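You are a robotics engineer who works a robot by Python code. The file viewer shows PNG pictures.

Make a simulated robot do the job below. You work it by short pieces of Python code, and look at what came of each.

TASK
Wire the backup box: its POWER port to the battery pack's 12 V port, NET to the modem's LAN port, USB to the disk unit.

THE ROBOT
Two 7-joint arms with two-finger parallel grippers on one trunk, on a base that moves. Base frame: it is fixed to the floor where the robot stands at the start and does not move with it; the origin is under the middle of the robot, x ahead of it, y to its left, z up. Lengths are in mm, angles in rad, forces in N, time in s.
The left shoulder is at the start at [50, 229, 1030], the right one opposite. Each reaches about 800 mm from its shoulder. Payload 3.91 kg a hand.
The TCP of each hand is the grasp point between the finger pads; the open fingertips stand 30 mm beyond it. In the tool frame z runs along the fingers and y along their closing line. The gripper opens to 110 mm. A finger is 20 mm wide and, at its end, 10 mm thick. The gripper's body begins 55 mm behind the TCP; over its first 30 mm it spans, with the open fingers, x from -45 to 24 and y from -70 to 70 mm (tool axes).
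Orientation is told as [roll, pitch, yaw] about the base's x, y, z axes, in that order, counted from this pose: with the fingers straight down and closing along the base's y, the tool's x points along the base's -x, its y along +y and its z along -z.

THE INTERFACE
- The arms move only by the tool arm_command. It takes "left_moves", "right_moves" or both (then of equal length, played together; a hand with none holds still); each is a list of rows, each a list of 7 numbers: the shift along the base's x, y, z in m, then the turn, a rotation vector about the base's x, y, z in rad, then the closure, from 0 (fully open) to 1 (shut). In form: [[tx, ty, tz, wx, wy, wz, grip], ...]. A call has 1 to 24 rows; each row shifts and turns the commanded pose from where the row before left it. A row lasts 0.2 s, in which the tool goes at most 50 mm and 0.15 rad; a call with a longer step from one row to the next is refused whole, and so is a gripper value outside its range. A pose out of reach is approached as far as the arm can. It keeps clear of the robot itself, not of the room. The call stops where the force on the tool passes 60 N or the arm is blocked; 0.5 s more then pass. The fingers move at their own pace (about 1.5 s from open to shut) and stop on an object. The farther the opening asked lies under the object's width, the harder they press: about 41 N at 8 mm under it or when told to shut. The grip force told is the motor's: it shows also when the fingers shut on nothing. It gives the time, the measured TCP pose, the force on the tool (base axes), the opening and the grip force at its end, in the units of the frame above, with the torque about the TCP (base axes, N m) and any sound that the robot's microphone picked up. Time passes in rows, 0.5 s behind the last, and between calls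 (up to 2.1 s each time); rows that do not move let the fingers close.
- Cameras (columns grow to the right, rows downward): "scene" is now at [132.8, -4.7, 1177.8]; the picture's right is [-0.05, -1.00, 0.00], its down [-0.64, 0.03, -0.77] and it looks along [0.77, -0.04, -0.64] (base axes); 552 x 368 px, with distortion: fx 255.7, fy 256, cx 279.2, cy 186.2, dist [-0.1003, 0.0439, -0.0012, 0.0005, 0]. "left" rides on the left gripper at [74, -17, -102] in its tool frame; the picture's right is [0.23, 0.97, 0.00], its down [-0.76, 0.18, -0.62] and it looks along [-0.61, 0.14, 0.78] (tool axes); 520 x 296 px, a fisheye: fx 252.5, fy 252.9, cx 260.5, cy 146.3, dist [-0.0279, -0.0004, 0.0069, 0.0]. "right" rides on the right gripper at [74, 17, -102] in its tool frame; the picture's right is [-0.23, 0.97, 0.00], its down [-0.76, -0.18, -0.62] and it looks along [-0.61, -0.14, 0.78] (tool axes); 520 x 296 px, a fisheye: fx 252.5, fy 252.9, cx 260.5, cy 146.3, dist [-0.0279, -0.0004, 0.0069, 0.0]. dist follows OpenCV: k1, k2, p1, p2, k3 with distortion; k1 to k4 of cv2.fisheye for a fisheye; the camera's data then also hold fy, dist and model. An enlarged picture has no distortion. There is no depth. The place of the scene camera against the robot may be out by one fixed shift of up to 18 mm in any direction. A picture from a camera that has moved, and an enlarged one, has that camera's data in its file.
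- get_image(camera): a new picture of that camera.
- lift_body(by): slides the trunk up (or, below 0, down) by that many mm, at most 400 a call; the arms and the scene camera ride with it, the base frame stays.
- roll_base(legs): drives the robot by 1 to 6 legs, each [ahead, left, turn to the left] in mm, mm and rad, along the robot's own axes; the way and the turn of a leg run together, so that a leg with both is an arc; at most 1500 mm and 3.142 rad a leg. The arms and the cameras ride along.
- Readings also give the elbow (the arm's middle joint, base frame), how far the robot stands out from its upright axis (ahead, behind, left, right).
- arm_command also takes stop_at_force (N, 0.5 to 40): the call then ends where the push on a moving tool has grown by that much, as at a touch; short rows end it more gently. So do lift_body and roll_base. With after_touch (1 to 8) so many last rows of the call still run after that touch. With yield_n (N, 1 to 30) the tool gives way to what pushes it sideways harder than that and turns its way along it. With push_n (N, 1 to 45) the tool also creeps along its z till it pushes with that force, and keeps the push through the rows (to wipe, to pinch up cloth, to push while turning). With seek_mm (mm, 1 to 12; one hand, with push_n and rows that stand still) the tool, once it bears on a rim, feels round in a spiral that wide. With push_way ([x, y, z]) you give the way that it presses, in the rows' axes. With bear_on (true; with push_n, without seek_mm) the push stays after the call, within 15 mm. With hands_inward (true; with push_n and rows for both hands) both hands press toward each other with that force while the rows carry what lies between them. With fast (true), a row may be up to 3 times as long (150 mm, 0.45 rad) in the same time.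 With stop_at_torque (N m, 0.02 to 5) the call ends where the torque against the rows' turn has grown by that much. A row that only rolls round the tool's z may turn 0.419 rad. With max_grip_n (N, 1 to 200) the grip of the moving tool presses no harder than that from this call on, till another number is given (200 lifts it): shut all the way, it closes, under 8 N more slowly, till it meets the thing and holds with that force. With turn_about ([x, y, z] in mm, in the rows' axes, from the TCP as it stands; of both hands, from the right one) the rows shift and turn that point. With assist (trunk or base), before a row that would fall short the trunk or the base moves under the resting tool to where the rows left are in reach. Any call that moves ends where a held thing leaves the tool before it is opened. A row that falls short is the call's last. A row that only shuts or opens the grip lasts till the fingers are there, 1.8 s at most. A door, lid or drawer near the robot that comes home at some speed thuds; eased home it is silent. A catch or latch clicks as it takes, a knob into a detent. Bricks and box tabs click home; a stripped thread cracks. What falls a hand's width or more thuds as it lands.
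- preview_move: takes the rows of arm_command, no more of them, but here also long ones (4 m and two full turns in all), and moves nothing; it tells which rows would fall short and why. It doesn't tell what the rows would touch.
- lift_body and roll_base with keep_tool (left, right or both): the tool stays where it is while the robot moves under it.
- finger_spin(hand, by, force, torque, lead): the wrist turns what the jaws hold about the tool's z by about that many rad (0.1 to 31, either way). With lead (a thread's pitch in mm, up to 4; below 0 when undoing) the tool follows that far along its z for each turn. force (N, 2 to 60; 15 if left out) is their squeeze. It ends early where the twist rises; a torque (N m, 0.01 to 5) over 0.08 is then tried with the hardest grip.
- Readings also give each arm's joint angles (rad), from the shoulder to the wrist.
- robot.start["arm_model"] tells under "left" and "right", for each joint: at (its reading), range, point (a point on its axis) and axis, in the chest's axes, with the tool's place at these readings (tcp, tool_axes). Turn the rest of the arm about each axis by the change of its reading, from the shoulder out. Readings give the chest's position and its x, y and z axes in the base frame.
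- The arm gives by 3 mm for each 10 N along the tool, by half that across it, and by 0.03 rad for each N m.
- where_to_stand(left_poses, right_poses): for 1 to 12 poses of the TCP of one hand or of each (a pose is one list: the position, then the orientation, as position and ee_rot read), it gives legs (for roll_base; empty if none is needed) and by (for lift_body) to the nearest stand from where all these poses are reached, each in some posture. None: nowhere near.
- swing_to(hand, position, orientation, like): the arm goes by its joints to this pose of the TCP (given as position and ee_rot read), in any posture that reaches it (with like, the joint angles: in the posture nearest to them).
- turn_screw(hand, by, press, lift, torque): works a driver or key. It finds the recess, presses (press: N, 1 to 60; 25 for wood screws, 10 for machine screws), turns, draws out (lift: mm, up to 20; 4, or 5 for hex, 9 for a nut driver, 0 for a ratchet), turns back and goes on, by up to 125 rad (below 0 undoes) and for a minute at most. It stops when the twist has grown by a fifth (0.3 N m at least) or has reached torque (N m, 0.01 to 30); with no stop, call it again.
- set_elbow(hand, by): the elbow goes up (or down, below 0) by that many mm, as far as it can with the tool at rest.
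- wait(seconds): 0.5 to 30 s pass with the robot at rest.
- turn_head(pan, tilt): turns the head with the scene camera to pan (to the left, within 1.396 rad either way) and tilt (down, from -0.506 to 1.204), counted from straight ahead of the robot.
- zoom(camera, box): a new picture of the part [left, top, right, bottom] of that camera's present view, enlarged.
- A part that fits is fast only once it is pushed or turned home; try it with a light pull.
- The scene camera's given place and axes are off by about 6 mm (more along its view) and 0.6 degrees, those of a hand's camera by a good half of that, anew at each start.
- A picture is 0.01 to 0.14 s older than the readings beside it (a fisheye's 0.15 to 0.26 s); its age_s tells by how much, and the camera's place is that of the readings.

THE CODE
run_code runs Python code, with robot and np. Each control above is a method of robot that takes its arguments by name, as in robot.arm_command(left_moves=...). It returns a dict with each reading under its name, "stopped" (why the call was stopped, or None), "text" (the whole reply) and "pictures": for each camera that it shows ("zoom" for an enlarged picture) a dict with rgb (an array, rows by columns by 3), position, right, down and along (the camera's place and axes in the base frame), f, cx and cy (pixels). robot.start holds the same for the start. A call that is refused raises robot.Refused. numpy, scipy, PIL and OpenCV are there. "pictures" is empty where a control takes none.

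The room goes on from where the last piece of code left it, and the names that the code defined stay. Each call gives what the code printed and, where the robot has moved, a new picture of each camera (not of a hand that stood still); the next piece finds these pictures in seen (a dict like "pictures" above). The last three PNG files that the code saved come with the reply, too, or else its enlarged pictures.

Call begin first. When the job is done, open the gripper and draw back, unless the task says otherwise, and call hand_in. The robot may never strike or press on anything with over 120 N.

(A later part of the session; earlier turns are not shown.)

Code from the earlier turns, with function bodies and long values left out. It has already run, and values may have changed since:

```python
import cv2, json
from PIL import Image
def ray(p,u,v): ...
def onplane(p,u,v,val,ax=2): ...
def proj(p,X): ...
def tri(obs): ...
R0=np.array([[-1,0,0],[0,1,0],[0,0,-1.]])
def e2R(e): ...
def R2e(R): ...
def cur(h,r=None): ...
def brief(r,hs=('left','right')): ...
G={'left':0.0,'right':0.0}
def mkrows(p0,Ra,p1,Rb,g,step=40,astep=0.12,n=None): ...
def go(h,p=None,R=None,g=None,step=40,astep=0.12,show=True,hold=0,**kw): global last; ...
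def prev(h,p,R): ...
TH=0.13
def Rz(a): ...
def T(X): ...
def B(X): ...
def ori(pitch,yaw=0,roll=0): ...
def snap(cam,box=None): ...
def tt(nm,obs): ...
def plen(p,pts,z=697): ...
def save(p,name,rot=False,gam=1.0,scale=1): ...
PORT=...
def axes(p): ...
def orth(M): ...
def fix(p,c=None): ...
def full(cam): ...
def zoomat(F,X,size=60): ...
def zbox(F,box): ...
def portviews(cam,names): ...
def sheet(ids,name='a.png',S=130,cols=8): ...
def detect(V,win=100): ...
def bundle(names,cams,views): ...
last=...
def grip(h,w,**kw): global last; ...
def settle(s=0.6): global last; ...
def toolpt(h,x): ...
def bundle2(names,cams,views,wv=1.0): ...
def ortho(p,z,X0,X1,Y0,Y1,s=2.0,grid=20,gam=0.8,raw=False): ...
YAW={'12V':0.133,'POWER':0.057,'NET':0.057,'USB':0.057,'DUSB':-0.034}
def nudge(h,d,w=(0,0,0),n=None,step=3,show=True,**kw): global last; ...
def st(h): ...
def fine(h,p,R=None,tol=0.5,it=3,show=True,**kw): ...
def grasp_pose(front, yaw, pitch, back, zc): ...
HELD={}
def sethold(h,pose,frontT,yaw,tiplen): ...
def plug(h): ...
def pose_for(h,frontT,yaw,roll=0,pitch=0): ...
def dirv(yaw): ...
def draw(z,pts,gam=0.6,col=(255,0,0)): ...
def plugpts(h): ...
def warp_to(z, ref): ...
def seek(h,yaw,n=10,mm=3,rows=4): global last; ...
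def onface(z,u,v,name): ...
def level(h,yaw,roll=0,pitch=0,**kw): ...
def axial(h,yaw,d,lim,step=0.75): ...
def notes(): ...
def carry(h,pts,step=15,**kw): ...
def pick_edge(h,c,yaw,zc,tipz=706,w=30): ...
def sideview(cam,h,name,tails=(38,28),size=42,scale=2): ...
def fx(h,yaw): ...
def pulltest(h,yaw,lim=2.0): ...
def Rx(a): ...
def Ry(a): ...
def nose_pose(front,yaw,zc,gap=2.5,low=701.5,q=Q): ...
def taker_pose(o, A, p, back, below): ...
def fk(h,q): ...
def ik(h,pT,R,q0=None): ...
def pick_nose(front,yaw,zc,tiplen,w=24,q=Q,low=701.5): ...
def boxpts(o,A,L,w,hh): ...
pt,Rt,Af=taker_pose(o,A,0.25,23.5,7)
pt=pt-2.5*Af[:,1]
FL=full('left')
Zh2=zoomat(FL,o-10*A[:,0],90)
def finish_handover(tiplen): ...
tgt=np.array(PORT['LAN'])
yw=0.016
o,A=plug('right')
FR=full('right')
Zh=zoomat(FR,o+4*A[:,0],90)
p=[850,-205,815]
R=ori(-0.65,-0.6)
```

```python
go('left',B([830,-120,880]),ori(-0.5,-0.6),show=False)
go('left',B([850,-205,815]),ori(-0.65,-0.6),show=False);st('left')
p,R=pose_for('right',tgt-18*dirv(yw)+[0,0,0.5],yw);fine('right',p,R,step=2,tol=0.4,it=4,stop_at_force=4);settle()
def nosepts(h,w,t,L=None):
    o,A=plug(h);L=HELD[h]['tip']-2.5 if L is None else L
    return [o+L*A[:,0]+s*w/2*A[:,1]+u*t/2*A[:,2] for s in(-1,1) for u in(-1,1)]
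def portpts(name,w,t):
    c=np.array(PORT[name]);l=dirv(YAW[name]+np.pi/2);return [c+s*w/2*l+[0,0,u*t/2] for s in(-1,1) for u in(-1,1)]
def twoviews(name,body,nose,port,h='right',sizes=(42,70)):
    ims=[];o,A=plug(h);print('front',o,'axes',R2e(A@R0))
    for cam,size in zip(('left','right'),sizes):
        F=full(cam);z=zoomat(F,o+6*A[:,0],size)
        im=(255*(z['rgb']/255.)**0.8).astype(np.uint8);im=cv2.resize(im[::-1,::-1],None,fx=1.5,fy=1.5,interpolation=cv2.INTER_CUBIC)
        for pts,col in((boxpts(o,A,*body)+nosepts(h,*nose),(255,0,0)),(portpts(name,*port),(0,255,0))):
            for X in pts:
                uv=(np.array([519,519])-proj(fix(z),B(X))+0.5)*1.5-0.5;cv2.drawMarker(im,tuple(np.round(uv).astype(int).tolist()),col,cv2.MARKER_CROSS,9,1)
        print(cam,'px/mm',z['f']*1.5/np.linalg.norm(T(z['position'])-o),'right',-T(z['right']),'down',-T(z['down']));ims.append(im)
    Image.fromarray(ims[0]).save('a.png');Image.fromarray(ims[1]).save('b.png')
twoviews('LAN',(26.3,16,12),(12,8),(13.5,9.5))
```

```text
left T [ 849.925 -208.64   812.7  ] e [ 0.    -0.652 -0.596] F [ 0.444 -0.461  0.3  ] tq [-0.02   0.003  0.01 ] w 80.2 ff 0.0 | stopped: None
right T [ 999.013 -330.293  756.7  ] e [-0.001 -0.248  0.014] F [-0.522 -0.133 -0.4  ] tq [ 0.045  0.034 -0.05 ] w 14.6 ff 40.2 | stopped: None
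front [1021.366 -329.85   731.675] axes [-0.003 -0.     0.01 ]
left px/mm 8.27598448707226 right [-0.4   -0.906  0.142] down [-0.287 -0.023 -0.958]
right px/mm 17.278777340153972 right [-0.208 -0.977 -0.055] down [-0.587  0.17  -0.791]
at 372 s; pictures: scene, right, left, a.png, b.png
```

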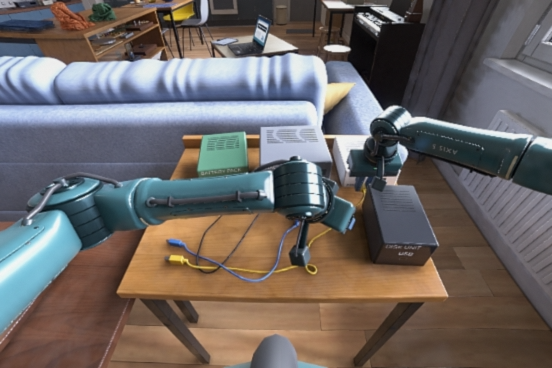

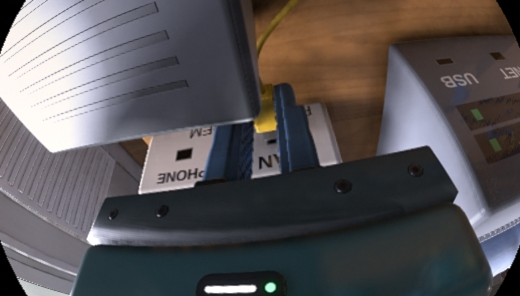

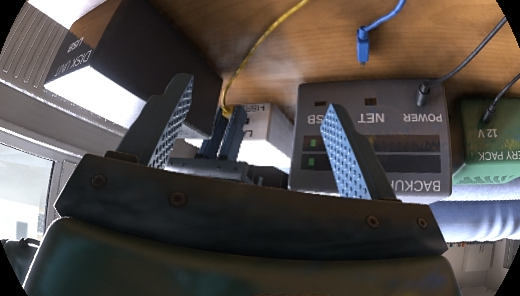

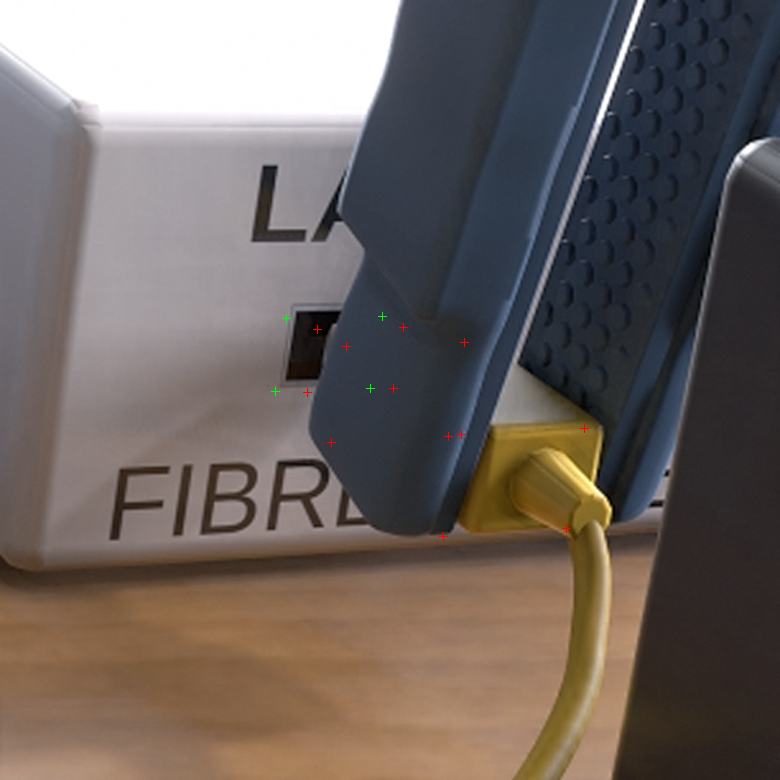

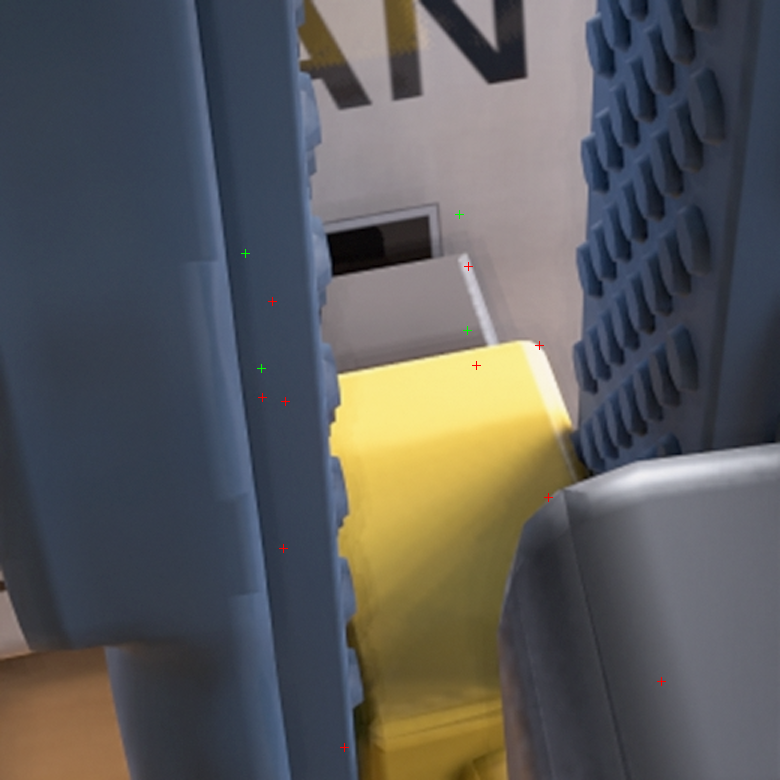

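```python
t2=tgt+[0,1.3,0.8]
p,R=pose_for('right',t2-16.5*dirv(yw),yw);fine('right',p,R,step=2,tol=0.35,it=4)
for k in range(5):
    axial('right',yw,2.0,5,step=0.7)
    if last['stopped'] or fx('right',yw)<-5:break
twoviews('LAN',(26.3,16,12),(12,8),(13,9.3))
```

```text
right T [1001.073 -329.958  756.3  ] e [-0.001 -0.248  0.023] F [-0.509 -0.034  0.6  ] tq [ 0.03  -0.004 -0.01 ] w 14.6 ff 40.7 | stopped: None
front [1024.95  -328.959  731.252] axis [ 1.     0.02  -0.001] F [-1.045  0.457  0.   ] [] None
front [1026.868 -327.563  731.475] axis [1.   0.02 0.  ] F [1.222 1.437 2.   ] [] STOP
front [1026.868 -327.563  731.475] axes [-0.001 -0.     0.02 ]
left px/mm 8.198047425773552 right [-0.4   -0.906  0.142] down [-0.287 -0.023 -0.958]
right px/mm 17.378217006849003 right [-0.197 -0.979 -0.058] down [-0.586  0.165 -0.793]
at 376 s; pictures: scene, right, a.png, b.png
```

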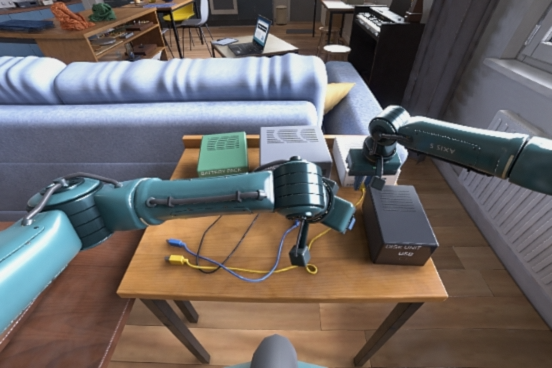

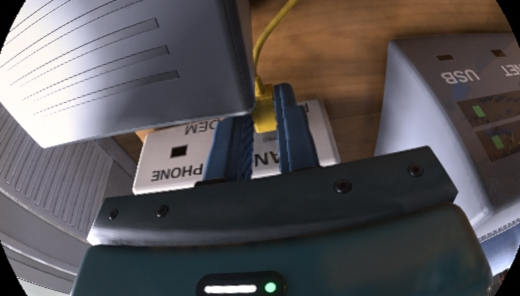

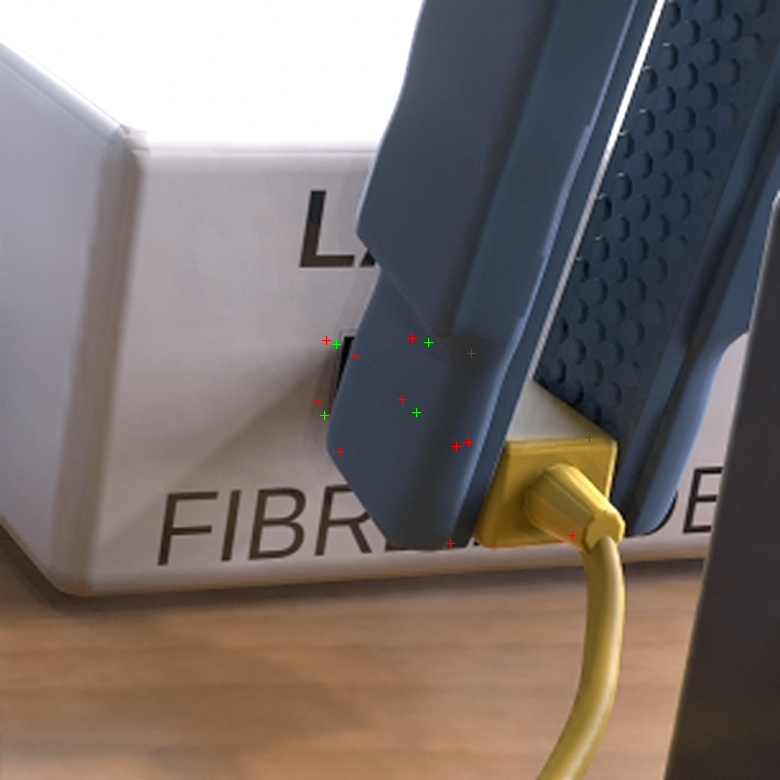

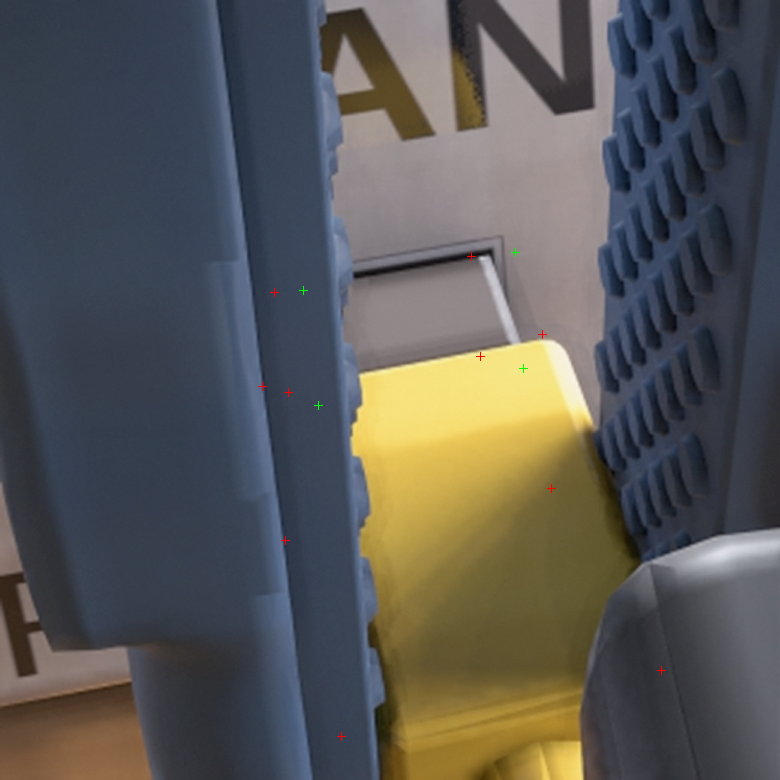

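```python
settle();st('right')
for k in range(7):
    axial('right',yw,2.0,9,step=0.7)
    if last['stopped'] or 'snap' in last['text']:break
twoviews('LAN',(26.3,16,12),(12,8),(13,9.3))
```

```text
right T [1004.096 -328.437  756.5  ] e [ 0.001 -0.247  0.025] F [0.406 1.561 1.1  ] tq [ 0.044 -0.046  0.12 ] w 14.6 ff 40.9 | stopped: None
front [1026.593 -327.737  731.43 ] axis [ 1.     0.02  -0.002] F [-2.072  1.72   1.9  ] [] None
front [1027.936 -328.098  729.775] axis [1.    0.017 0.   ] F [-5.162 -0.05   2.7  ] [] None
front [1031.35  -327.375  731.575] axis [1.    0.018 0.   ] F [-2.977  1.752  2.   ] [] None
front [1030.438 -328.149  731.485] axis [ 1.     0.018 -0.004] F [-6.71   1.795  1.7  ] [] None
front [1031.754 -329.354  730.274] axis [ 1.     0.021 -0.009] F [-8.974  1.522  2.2  ] [] None
front [1032.34  -328.989  731.307] axis [ 1.     0.02  -0.012] F [-10.729   1.274   2.5  ] [] None
front [1036.688 -327.713  731.352] axis [ 1.     0.021 -0.01 ] F [-9.795  1.44   3.2  ] ['heard: snap'] None
front [1036.688 -327.713  731.352] axes [-0.003  0.01   0.021]
left px/mm 8.002758005619775 right [-0.401 -0.905  0.139] down [-0.287 -0.02  -0.958]
right px/mm 17.198093952761123 right [-0.199 -0.979 -0.052] down [-0.596  0.163 -0.786]
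at 383 s; pictures: scene, right, a.png, b.png
```

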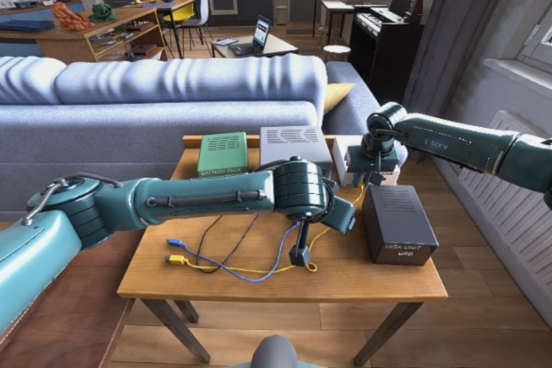

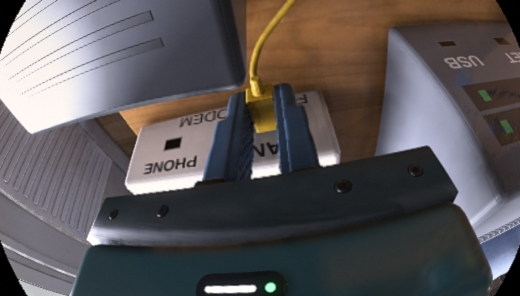

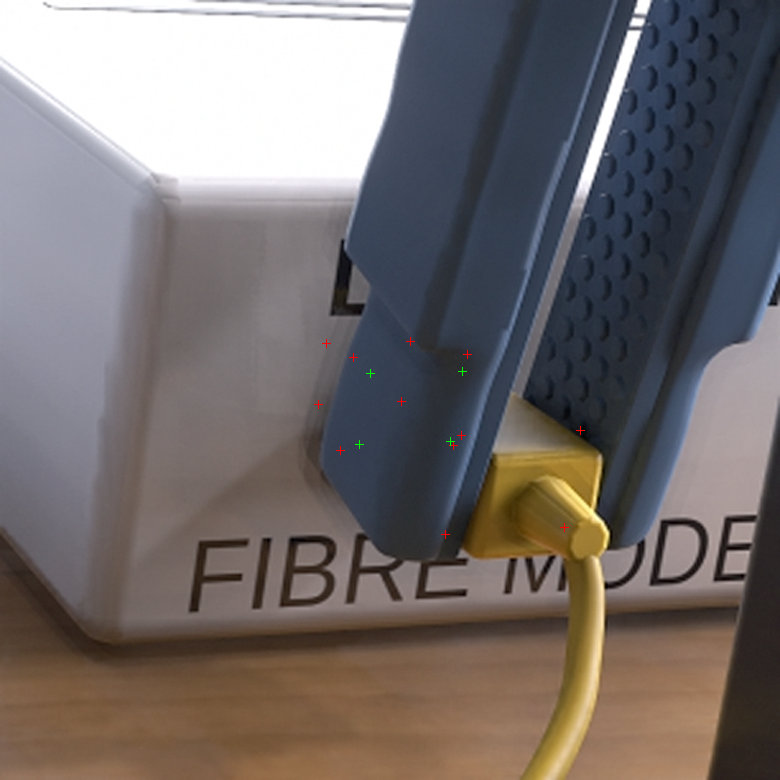

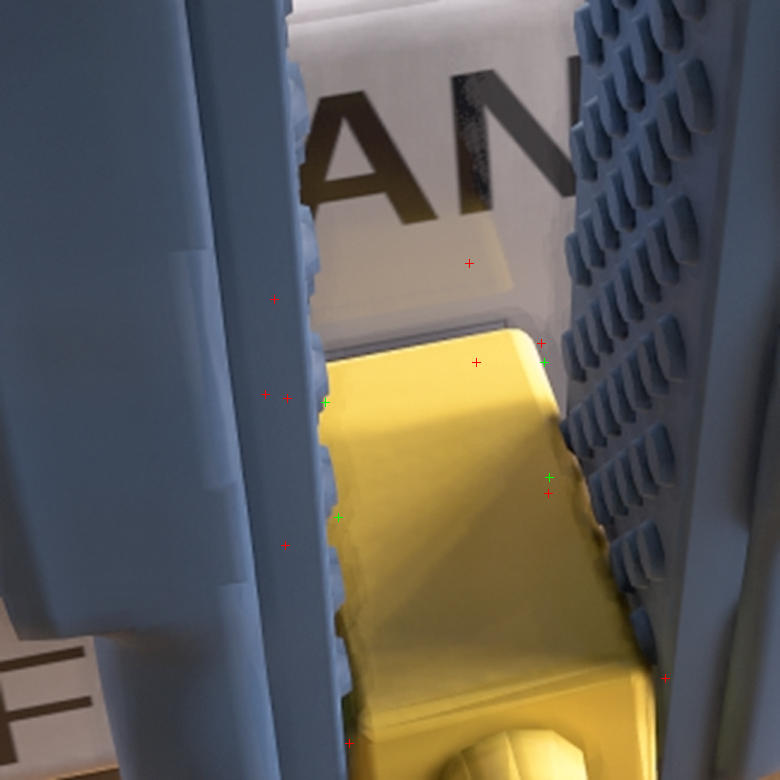

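```python
for k in range(5):
    axial('right',yw,1.5,9,step=0.5)
    if last['stopped'] or fx('right',yw)<-15:break
twoviews('LAN',(26.3,16,12),(12,8),(13,9.3))
```

```text
front [1036.738 -327.234  730.552] axis [ 1.     0.022 -0.01 ] F [-8.177  2.82   1.4  ] [] None
front [1036.878 -327.363  730.485] axis [ 1.     0.017 -0.013] F [-12.862   1.891   4.   ] [] None
front [1040.851 -327.222  730.885] axis [ 1.     0.009 -0.013] F [-3.061  1.865  2.5  ] [] STOP
front [1040.851 -327.222  730.885] axes [-0.003  0.013  0.009]
left px/mm 7.937664074484853 right [-0.4   -0.906  0.14 ] down [-0.288 -0.02  -0.958]
right px/mm 17.192561207071282 right [-0.209 -0.976 -0.051] down [-0.597  0.169 -0.784]
at 386 s; pictures: scene, right, a.png, b.png
```

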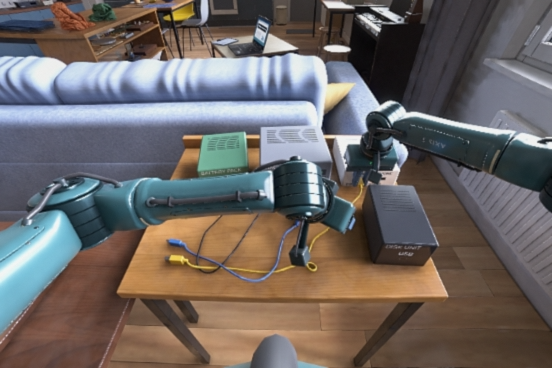

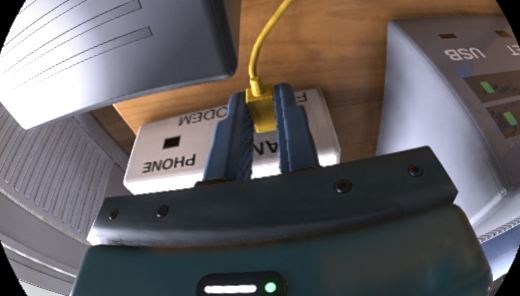

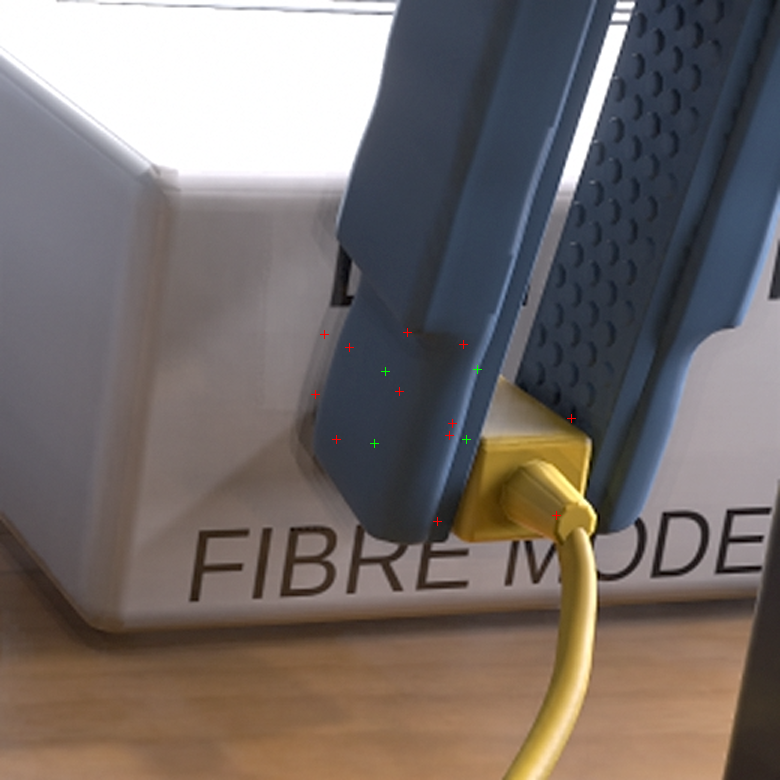

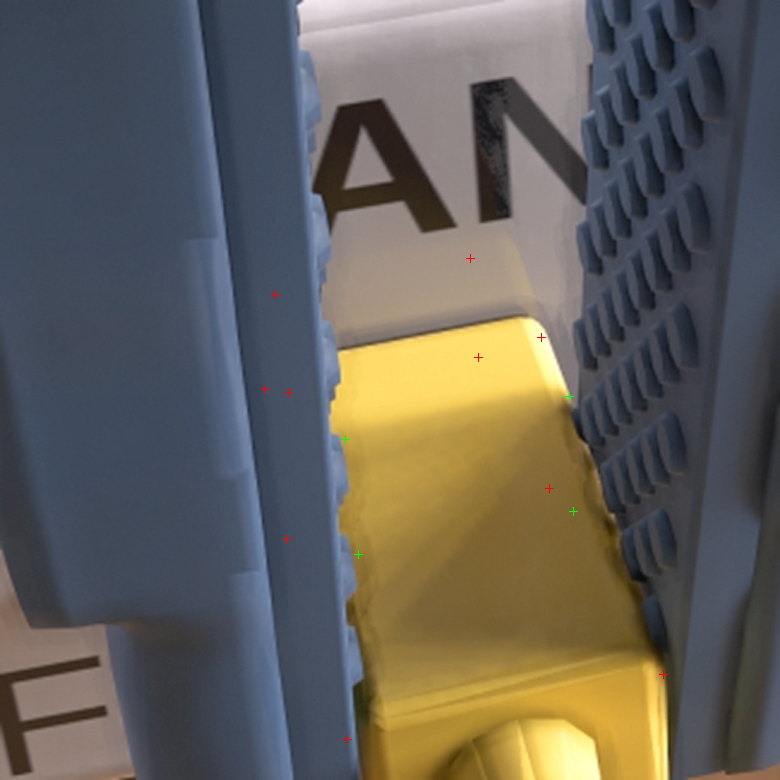

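```python
pulltest('right',yw,2.5)
axial('right',yw,1.5,8)
grip('right',26);st('right')
nudge('right',[-3,0,60],step=5,stop_at_force=5)
FL=full('left');z=zoomat(FL,[1025,-329,731],42);save(z,'a.png',rot=True,scale=1.4)
go('right',B([960,-340,880]),show=False)
go('left',B([830,-100,890]),ori(-0.4,-0.4),show=False)
go('left',B([820,200,900]),ori(0,0),show=False)
go('right',B([820,-400,930]),ori(-0.2,0),show=False);settle()
FS=full('scene');Zs=zoomat(FS,[860,-110,705],210);save(Zs,'b.png',scale=1.6)
```

```text
front [1040.876 -327.153  730.797] axis [1.    0.016 0.001] F [2.313 1.985 1.4  ] [] None
front [1040.654 -327.113  731.565] axis [1.    0.016 0.004] F [4.644 1.339 0.6  ] [] None
front [1040.628 -327.158  731.652] axis [ 1.     0.015 -0.001] F [0.134 1.598 0.2  ] [] None
right T [1017.875 -328.725  756.6  ] e [ 0.    -0.247  0.018] F [-0.582  0.177  0.1  ] tq [-0.022 -0.017  0.01 ] w 26.0 ff 0.0 | stopped: None
right T [1016.103 -328.393  815.8  ] e [ 0.    -0.248  0.018] F [-0.22   0.634 -1.   ] tq [ 0.011  0.009 -0.03 ] w 26.0 ff 0.1 | stopped: None
at 399 s; pictures: scene, right, left, a.png, b.png
```

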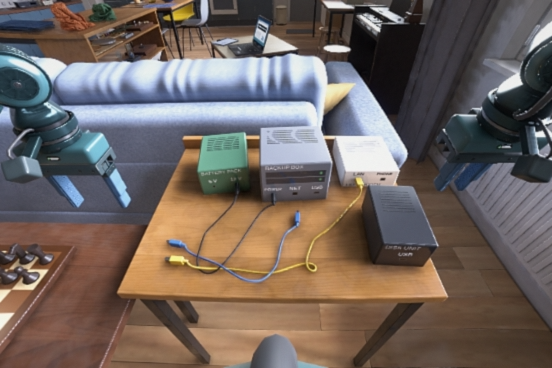

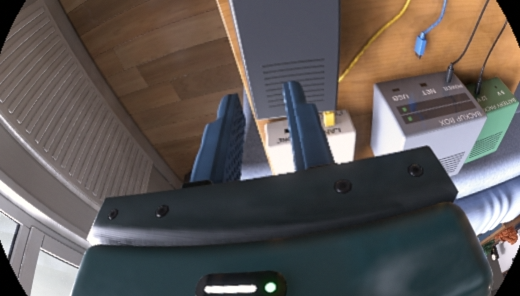

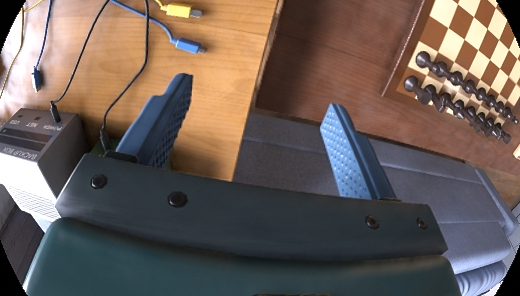

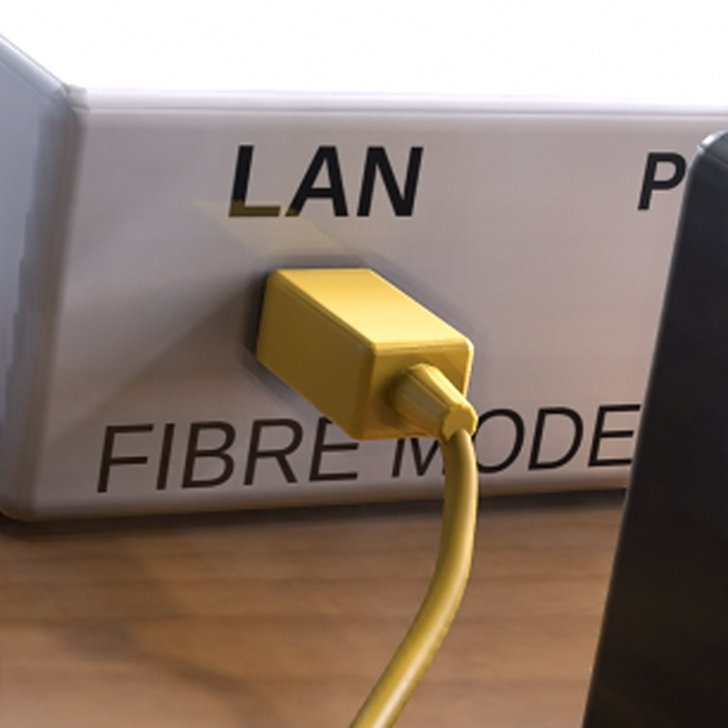

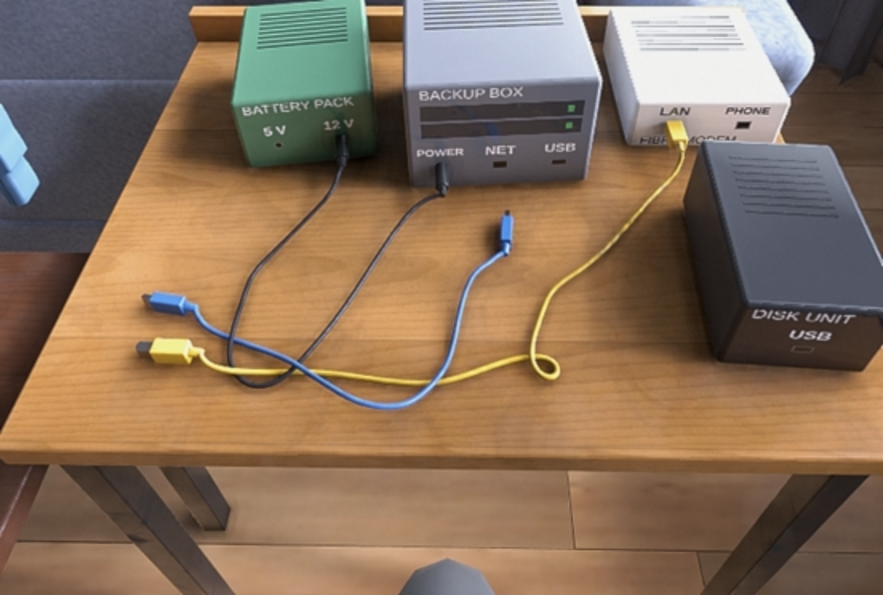

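```python
G['right']=1-30/110
go('right',B([890,-200,860]),ori(0,-0.1),show=False)
fine('right',[912,-160,790],ori(0,-0.1),it=1);settle()
FR=full('right');z=zoomat(FR,[905,-155,710],110)
save(ortho(z,712,860,955,-205,-105,7,10),'a.png')
for p,R in(([850,-60,950],ori(-0.5,0)),([840,-50,1060],ori(-0.9,0)),([830,-60,1150],ori(-1.1,0)),([770,-100,1150],ori(-1.1,0)),([770,-280,745],ori(0,-1.2))):print(p,*ik('right',p,R))
```

```text
right T [ 912.75  -162.394  788.5  ] e [-0.     0.002 -0.103] F [-0.345  0.448 -0.8  ] tq [-0.01   0.001  0.01 ] w 29.8 ff 0.0 | stopped: None
[850, -60, 950] [ 1.805  0.099 -1.547  1.708 -1.833  1.604 -1.539] 0.0
[840, -50, 1060] [ 2.007  0.058 -1.483  1.802 -2.013  1.726 -1.453] 0.0
[830, -60, 1150] [ 2.169  0.085 -1.42   1.8   -2.043  1.771 -1.513] 0.0
[770, -100, 1150] [ 2.212  0.177 -1.329  2.037 -1.923  1.898 -1.395] 0.0
[770, -280, 745] [ 1.331  0.811 -1.645  2.086 -1.838  1.439 -0.642] 0.0
at 402 s; pictures: scene, right, a.png
```

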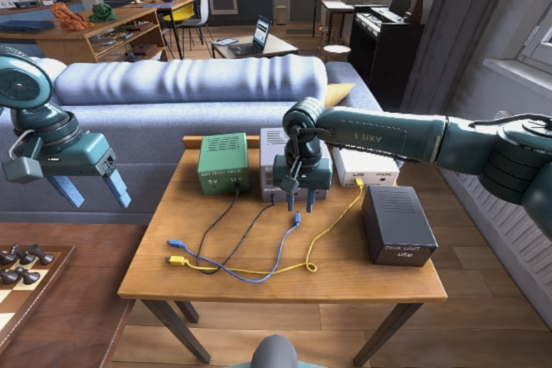

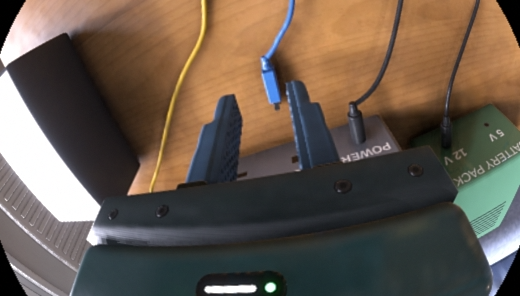

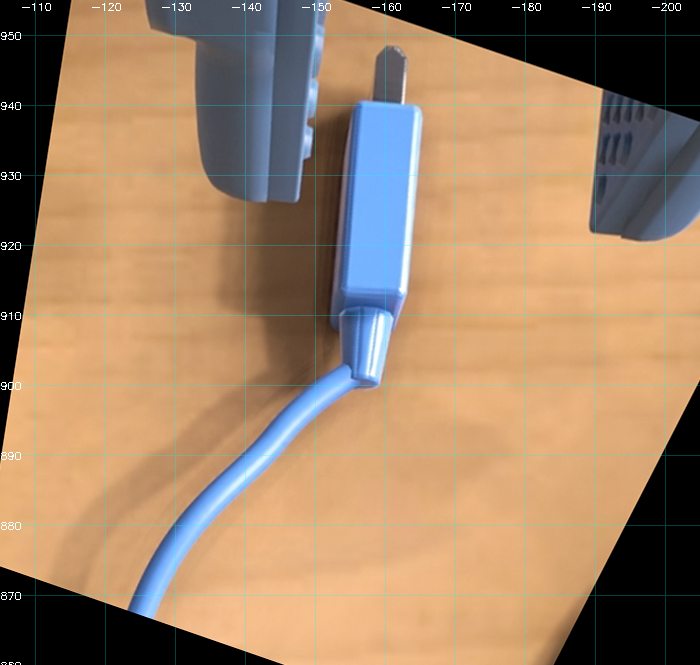

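```python
pick_edge('right',[924,-158.8],-0.08,708.7,703.5)
carry('right',[([900,-130,800],-0.2,0,-0.2),([860,-80,900],-0.3,0,-0.5),([845,-55,980],-0.3,0,-0.7)],step=10,stop_at_force=4)
FS=full('scene');Zs=zoomat(FS,[830,20,730],130);save(Zs,'a.png',scale=1.4)
```

```text
right T [ 923.513 -156.439  734.4  ] e [-0.003  0.    -0.081] F [ 0.845  0.293 -0.5  ] tq [-0.001 -0.01  -0.02 ] w 29.8 ff 0.0 | stopped: None
right T [ 923.5   -156.538  734.4  ] e [-0.003  0.    -0.081] F [ 0.   0.  -0.8] tq [-0.032 -0.016  0.01 ] w 8.5 ff 40.9 | stopped: None
right T [ 924.051 -157.719  751.9  ] e [-0.003  0.    -0.081] F [-0.026 -0.198  0.6  ] tq [-0.006  0.031  0.05 ] w 8.5 ff 40.7 | stopped: None
[ 900.854 -131.025  801.423] e [-0.006 -0.202 -0.2  ] F [-0.233  0.535 -0.8  ] []
[859.848 -81.151 898.122] e [ 0.    -0.498 -0.3  ] F [ 0.267 -1.043  0.   ] []
[844.996 -52.742 980.211] e [ 0.005 -0.698 -0.304] F [ 0.104  0.793 -0.4  ] []
at 422 s; pictures: scene, right, a.png
```

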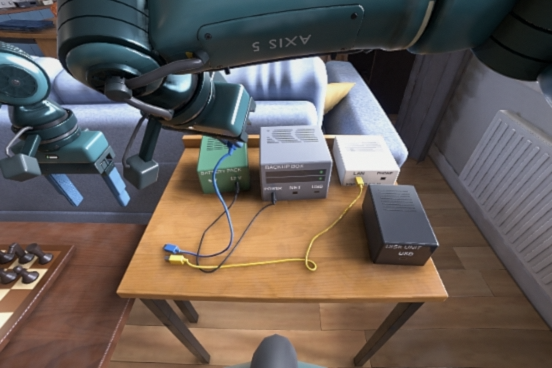

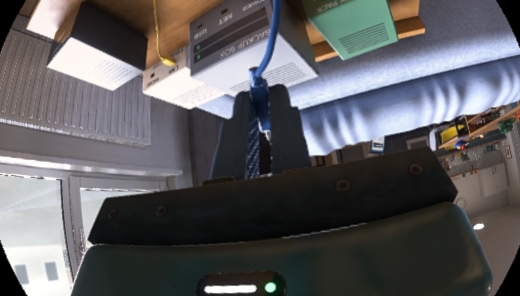

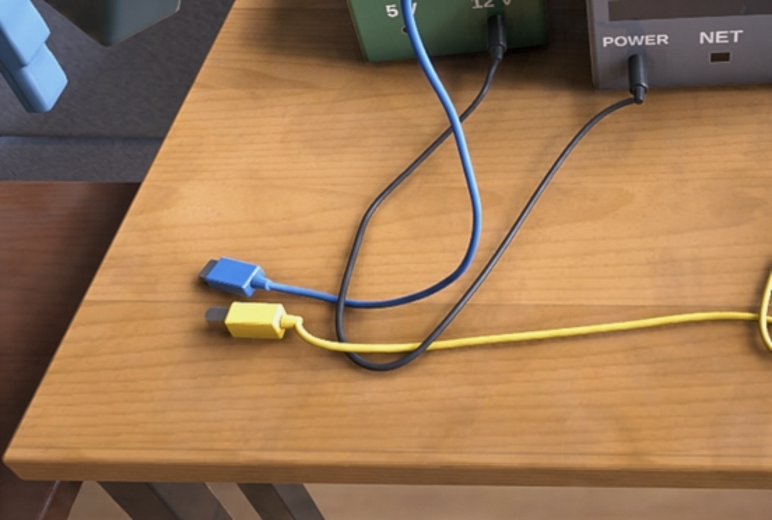

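```python
go('left',B([830,240,840]),ori(-0.6,-np.pi/2),show=False,g=0)
ims=[]
for q in(([845,-55,1030],-0.3,0,-0.9),([845,-55,1070],-0.3,0,-1.0),([845,-55,1105],-0.3,0,-1.1)):
    carry('right',[q],step=8,stop_at_force=3)
    FL=full('left');ims.append(zoomat(FL,[830,40,735],130)['rgb'][::-1,::-1])
    if last['stopped']:break
save(np.hstack(ims),'a.png',scale=0.8,gam=1.3)
```

```text
[ 845.74   -55.195 1029.565] e [-0.007 -0.902 -0.299] F [ 1.039 -0.539 -0.6  ] []
[ 845.29   -54.575 1070.736] e [-0.002 -1.001 -0.3  ] F [ 0.125  0.185 -0.3  ] []
[ 844.607  -53.641 1104.034] e [ 0.003 -1.104 -0.303] F [-0.237 -0.272 -0.3  ] []
at 431 s; pictures: scene, right, left, a.png
```

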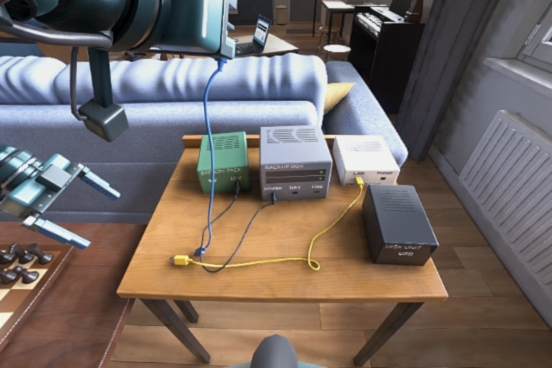

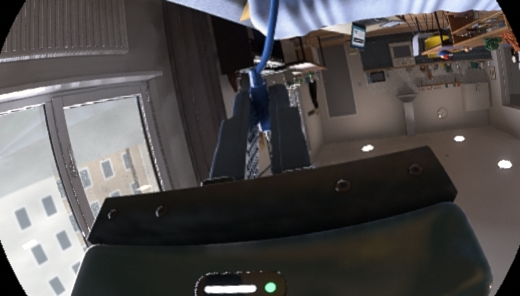

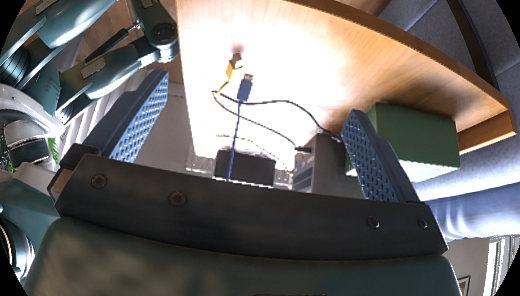

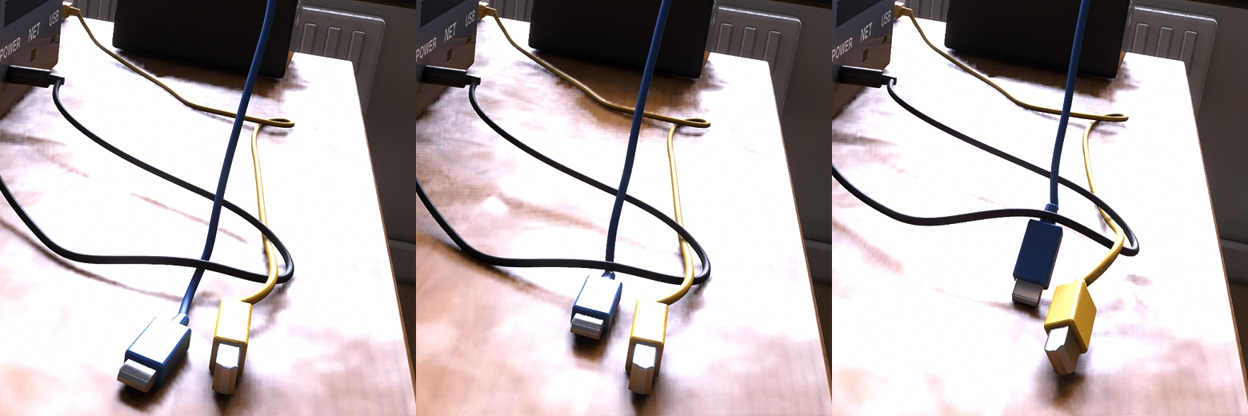

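```python
ims=[]
for q in(([850,-50,1122],-0.3,0,-1.1),([858,-55,1138],-0.3,0,-1.1),([865,-70,1150],-0.3,0,-1.1)):
    carry('right',[q],step=5,stop_at_force=3)
    FL=full('left');ims.append(zoomat(FL,[830,20,740],130)['rgb'][::-1,::-1])
    if last['stopped']:break
save(np.hstack(ims),'a.png',scale=0.8,gam=1.3)
```

```text
[ 849.209  -50.462 1121.689] e [ 0.004 -1.102 -0.311] F [ 0.474  0.543 -0.4  ] []
[ 857.734  -55.382 1139.037] e [-0.007 -1.091 -0.294] F [-0.276 -0.569 -1.7  ] []
[ 867.441  -69.59  1149.843] e [-0.002 -1.1   -0.309] F [ 0.858  0.392 -0.3  ] []
at 435 s; pictures: scene, right, a.png
```

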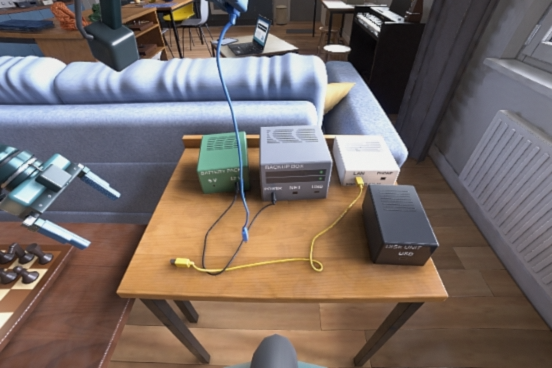

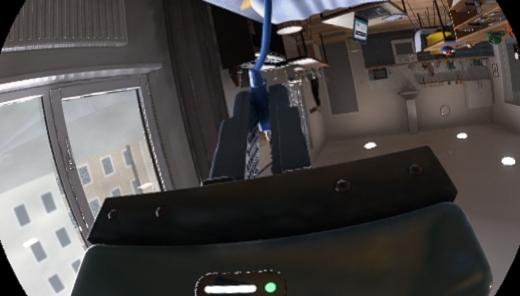

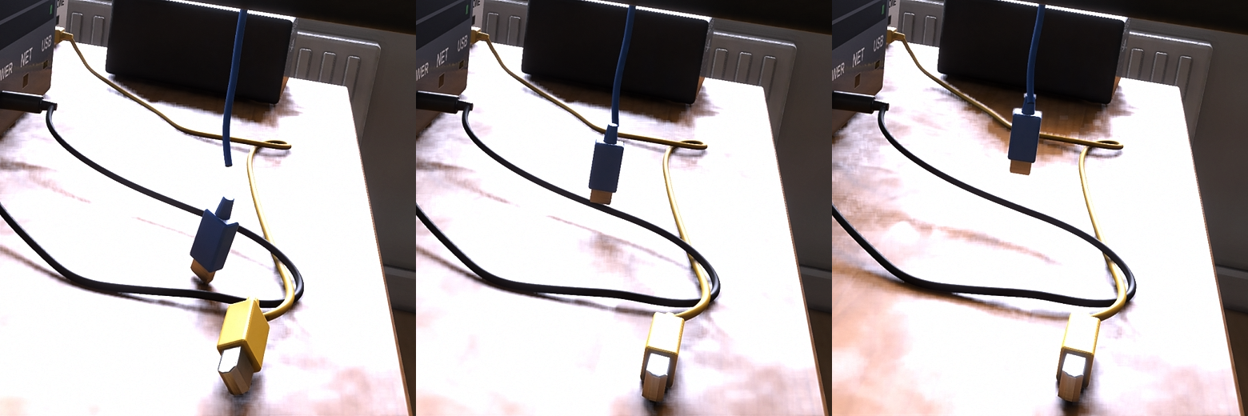

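```python
settle(1.5);FS=full('scene');FL=full('left')
zs=zbox(FS,[215,205,275,265]);zl=zoomat(FL,[850,-30,750],90)
save(zs,'a.png');save(zl,'b.png')
for p,R in(([790,110,1160],ori(-1.1,-0.3)),([790,110,1160],ori(-1.1,0.3)),([780,40,1050],ori(-0.9,-0.3)),([770,-100,900],ori(-0.5,-1.0)),([765,-250,740],ori(0,-1.57))):print(p,*ik('right',p,R))
```

```text
[790, 110, 1160] [ 2.467 -0.391 -1.571  1.25  -1.749  1.669 -1.361] 52.9
[790, 110, 1160] [ 2.411 -0.296 -1.54   1.383 -1.843  1.361 -1.61 ] 0.0
[780, 40, 1050] [ 2.215 -0.391 -1.586  1.403 -1.743  1.836 -1.151] 0.0
[770, -100, 900] [ 2.056 -0.081 -1.876  1.732 -1.342  1.635 -0.456] 0.0
[765, -250, 740] [ 1.658  0.644 -2.029  2.07  -1.708  1.182 -0.134] 0.0
at 439 s; pictures: scene, a.png, b.png
```

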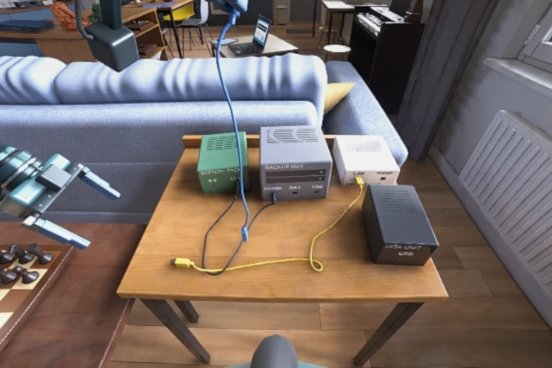

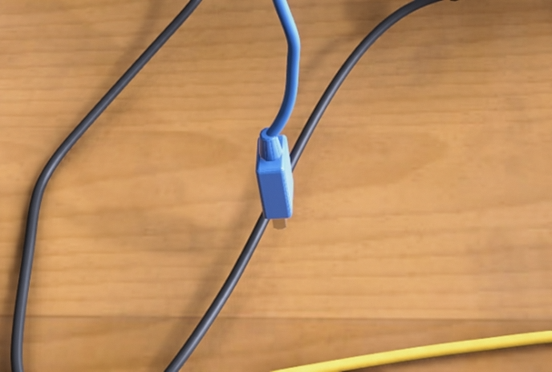

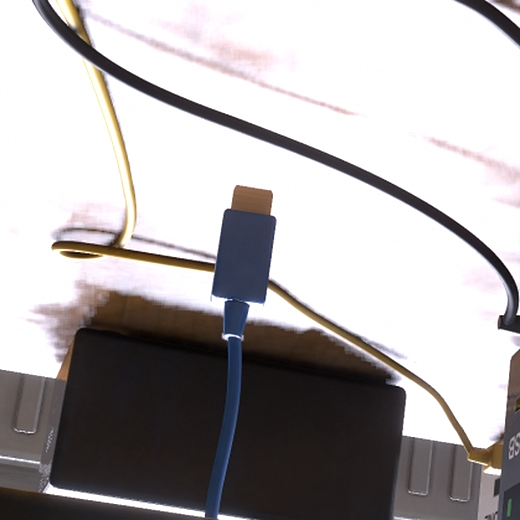

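```python
tip=tt('b1 tip',[(zs,279,227),(fix(zl),253,188)]);off=tip-plug('right')[0];print(off)
c=np.array([763,80,735])-off
p,R=pose_for('right',c,-0.1,0,-1.1);print(c,ik('right',p,R));prev('right',B(p),R)
carry('right',[((plug('right')[0]+c)/2+[0,0,8],-0.2,0,-1.1),(c,-0.1,0,-1.1)],step=8);settle(2)
FS=full('scene');FL=full('left')
zs=zoomat(FS,[763,80,745],70);zl=zoomat(FL,[763,80,745],90)
save(zs,'a.png');save(zl,'b.png')
```

```text
b1 tip [843.323 -47.481 720.06 ] [1.43 1.43]
[ -24.019   22.095 -429.483]
[ 787.019   57.905 1164.483] (array([ 2.534, -0.357, -1.534,  1.317, -1.705,  1.713, -1.425]), 0.0)
right hand would fall short: row 20 (row 20: the arm would meet the robot's body; short by 4.0 mm and 0.0 rad; no clear posture reaches the last pose from here; it does with the base -71.0 mm ahead and 71.0 to the left; it does with the tool turned by [0.07, 0.192, 0.157] rad about the base axes; with assist the robot looks for a place from which the rows are in reach)
[ 825.932   -4.196 1164.557] e [-0.006 -1.105 -0.196] F [-0.259  0.336 -0.8  ] []
[ 786.399   56.185 1166.92 ] e [-0.003 -1.099 -0.097] F [-0.431  0.561 -0.8  ] []
at 446 s; pictures: scene, right, a.png, b.png
```

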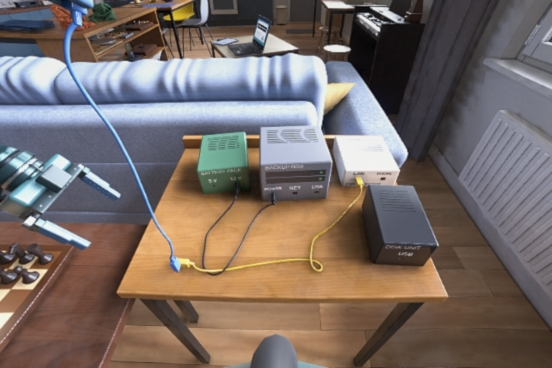

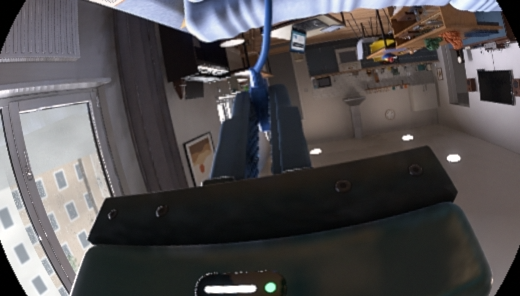

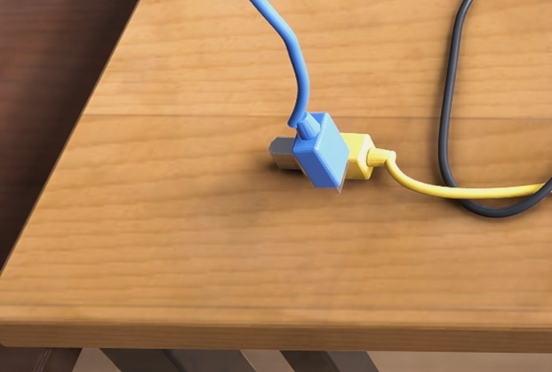

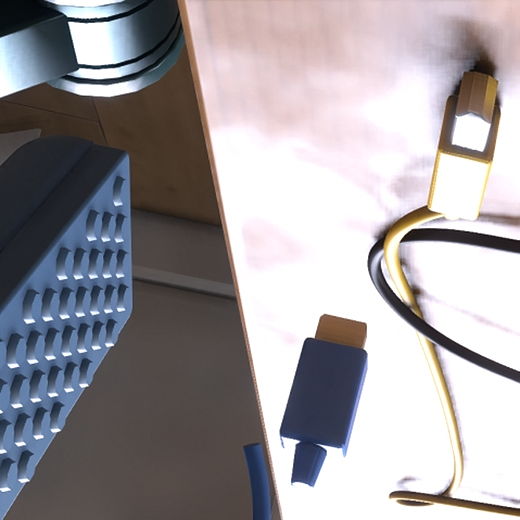

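```python
settle(6)
FS=full('scene');zs=zoomat(FS,[763,80,745],70);ims=[zs['rgb']]
carry('right',[([787,54,1135],-0.1,0,-1.1),([787,35,1110],-0.15,0,-1.1)],step=4);FS=full('scene');ims.append(zoomat(FS,[763,80,745],70)['rgb'])
carry('right',[([785,-20,1070],-0.3,0,-1.0)],step=6);FS=full('scene');ims.append(zoomat(FS,[763,80,745],70)['rgb'])
save(np.hstack(ims),'a.png',scale=0.8)
```

```text
[ 786.704   55.224 1133.365] e [-0.003 -1.101 -0.102] F [ 0.039  0.297 -1.   ] []
[ 787.214   31.814 1109.334] e [ 0.    -1.104 -0.151] F [ 0.073 -0.211 -0.6  ] []
[ 785.443  -18.932 1070.871] e [-0.001 -0.998 -0.307] F [-0.371  0.25   0.   ] []
at 461 s; pictures: scene, right, a.png
```

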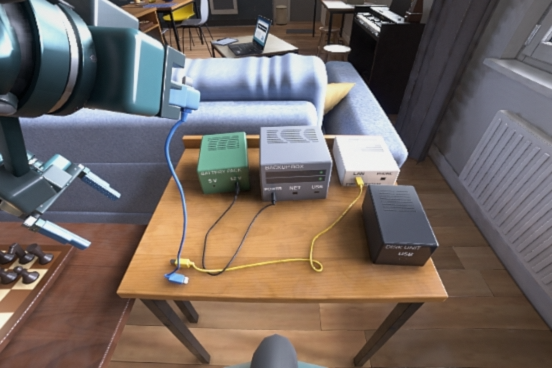

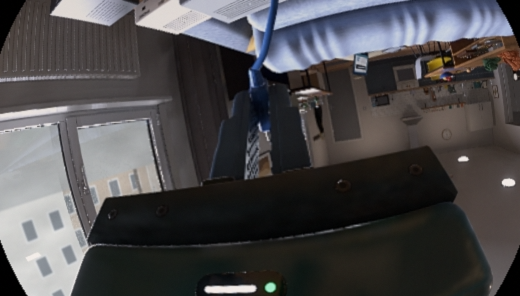

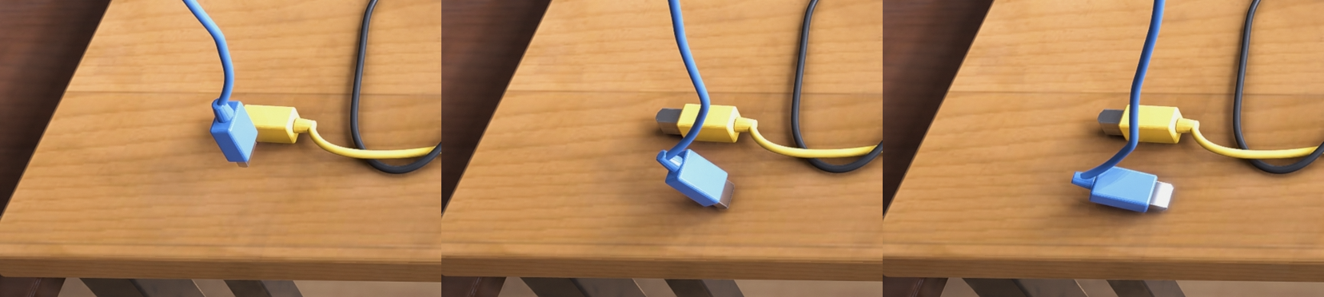

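```python
ims=[]
for q in(([787,-10,1125],-0.3,0,-1.05),([787,-45,1115],-0.3,0,-1.0),([785,-100,1060],-0.5,0,-0.9)):
    carry('right',[q],step=5);FS=full('scene');ims.append(zoomat(FS,[763,50,735],90)['rgb'])
save(np.hstack(ims),'a.png',scale=0.8)
```

```text
[ 787.626  -10.175 1123.635] e [-0.003 -1.051 -0.296] F [-0.836  1.32   0.6  ] []
[ 786.222  -46.537 1115.315] e [ 0.006 -1.    -0.309] F [ 0.431 -0.561 -0.3  ] []
[ 786.029  -99.084 1061.225] e [-0.006 -0.9   -0.5  ] F [-0.587 -0.629 -0.1  ] []
at 469 s; pictures: scene, right, a.png
```

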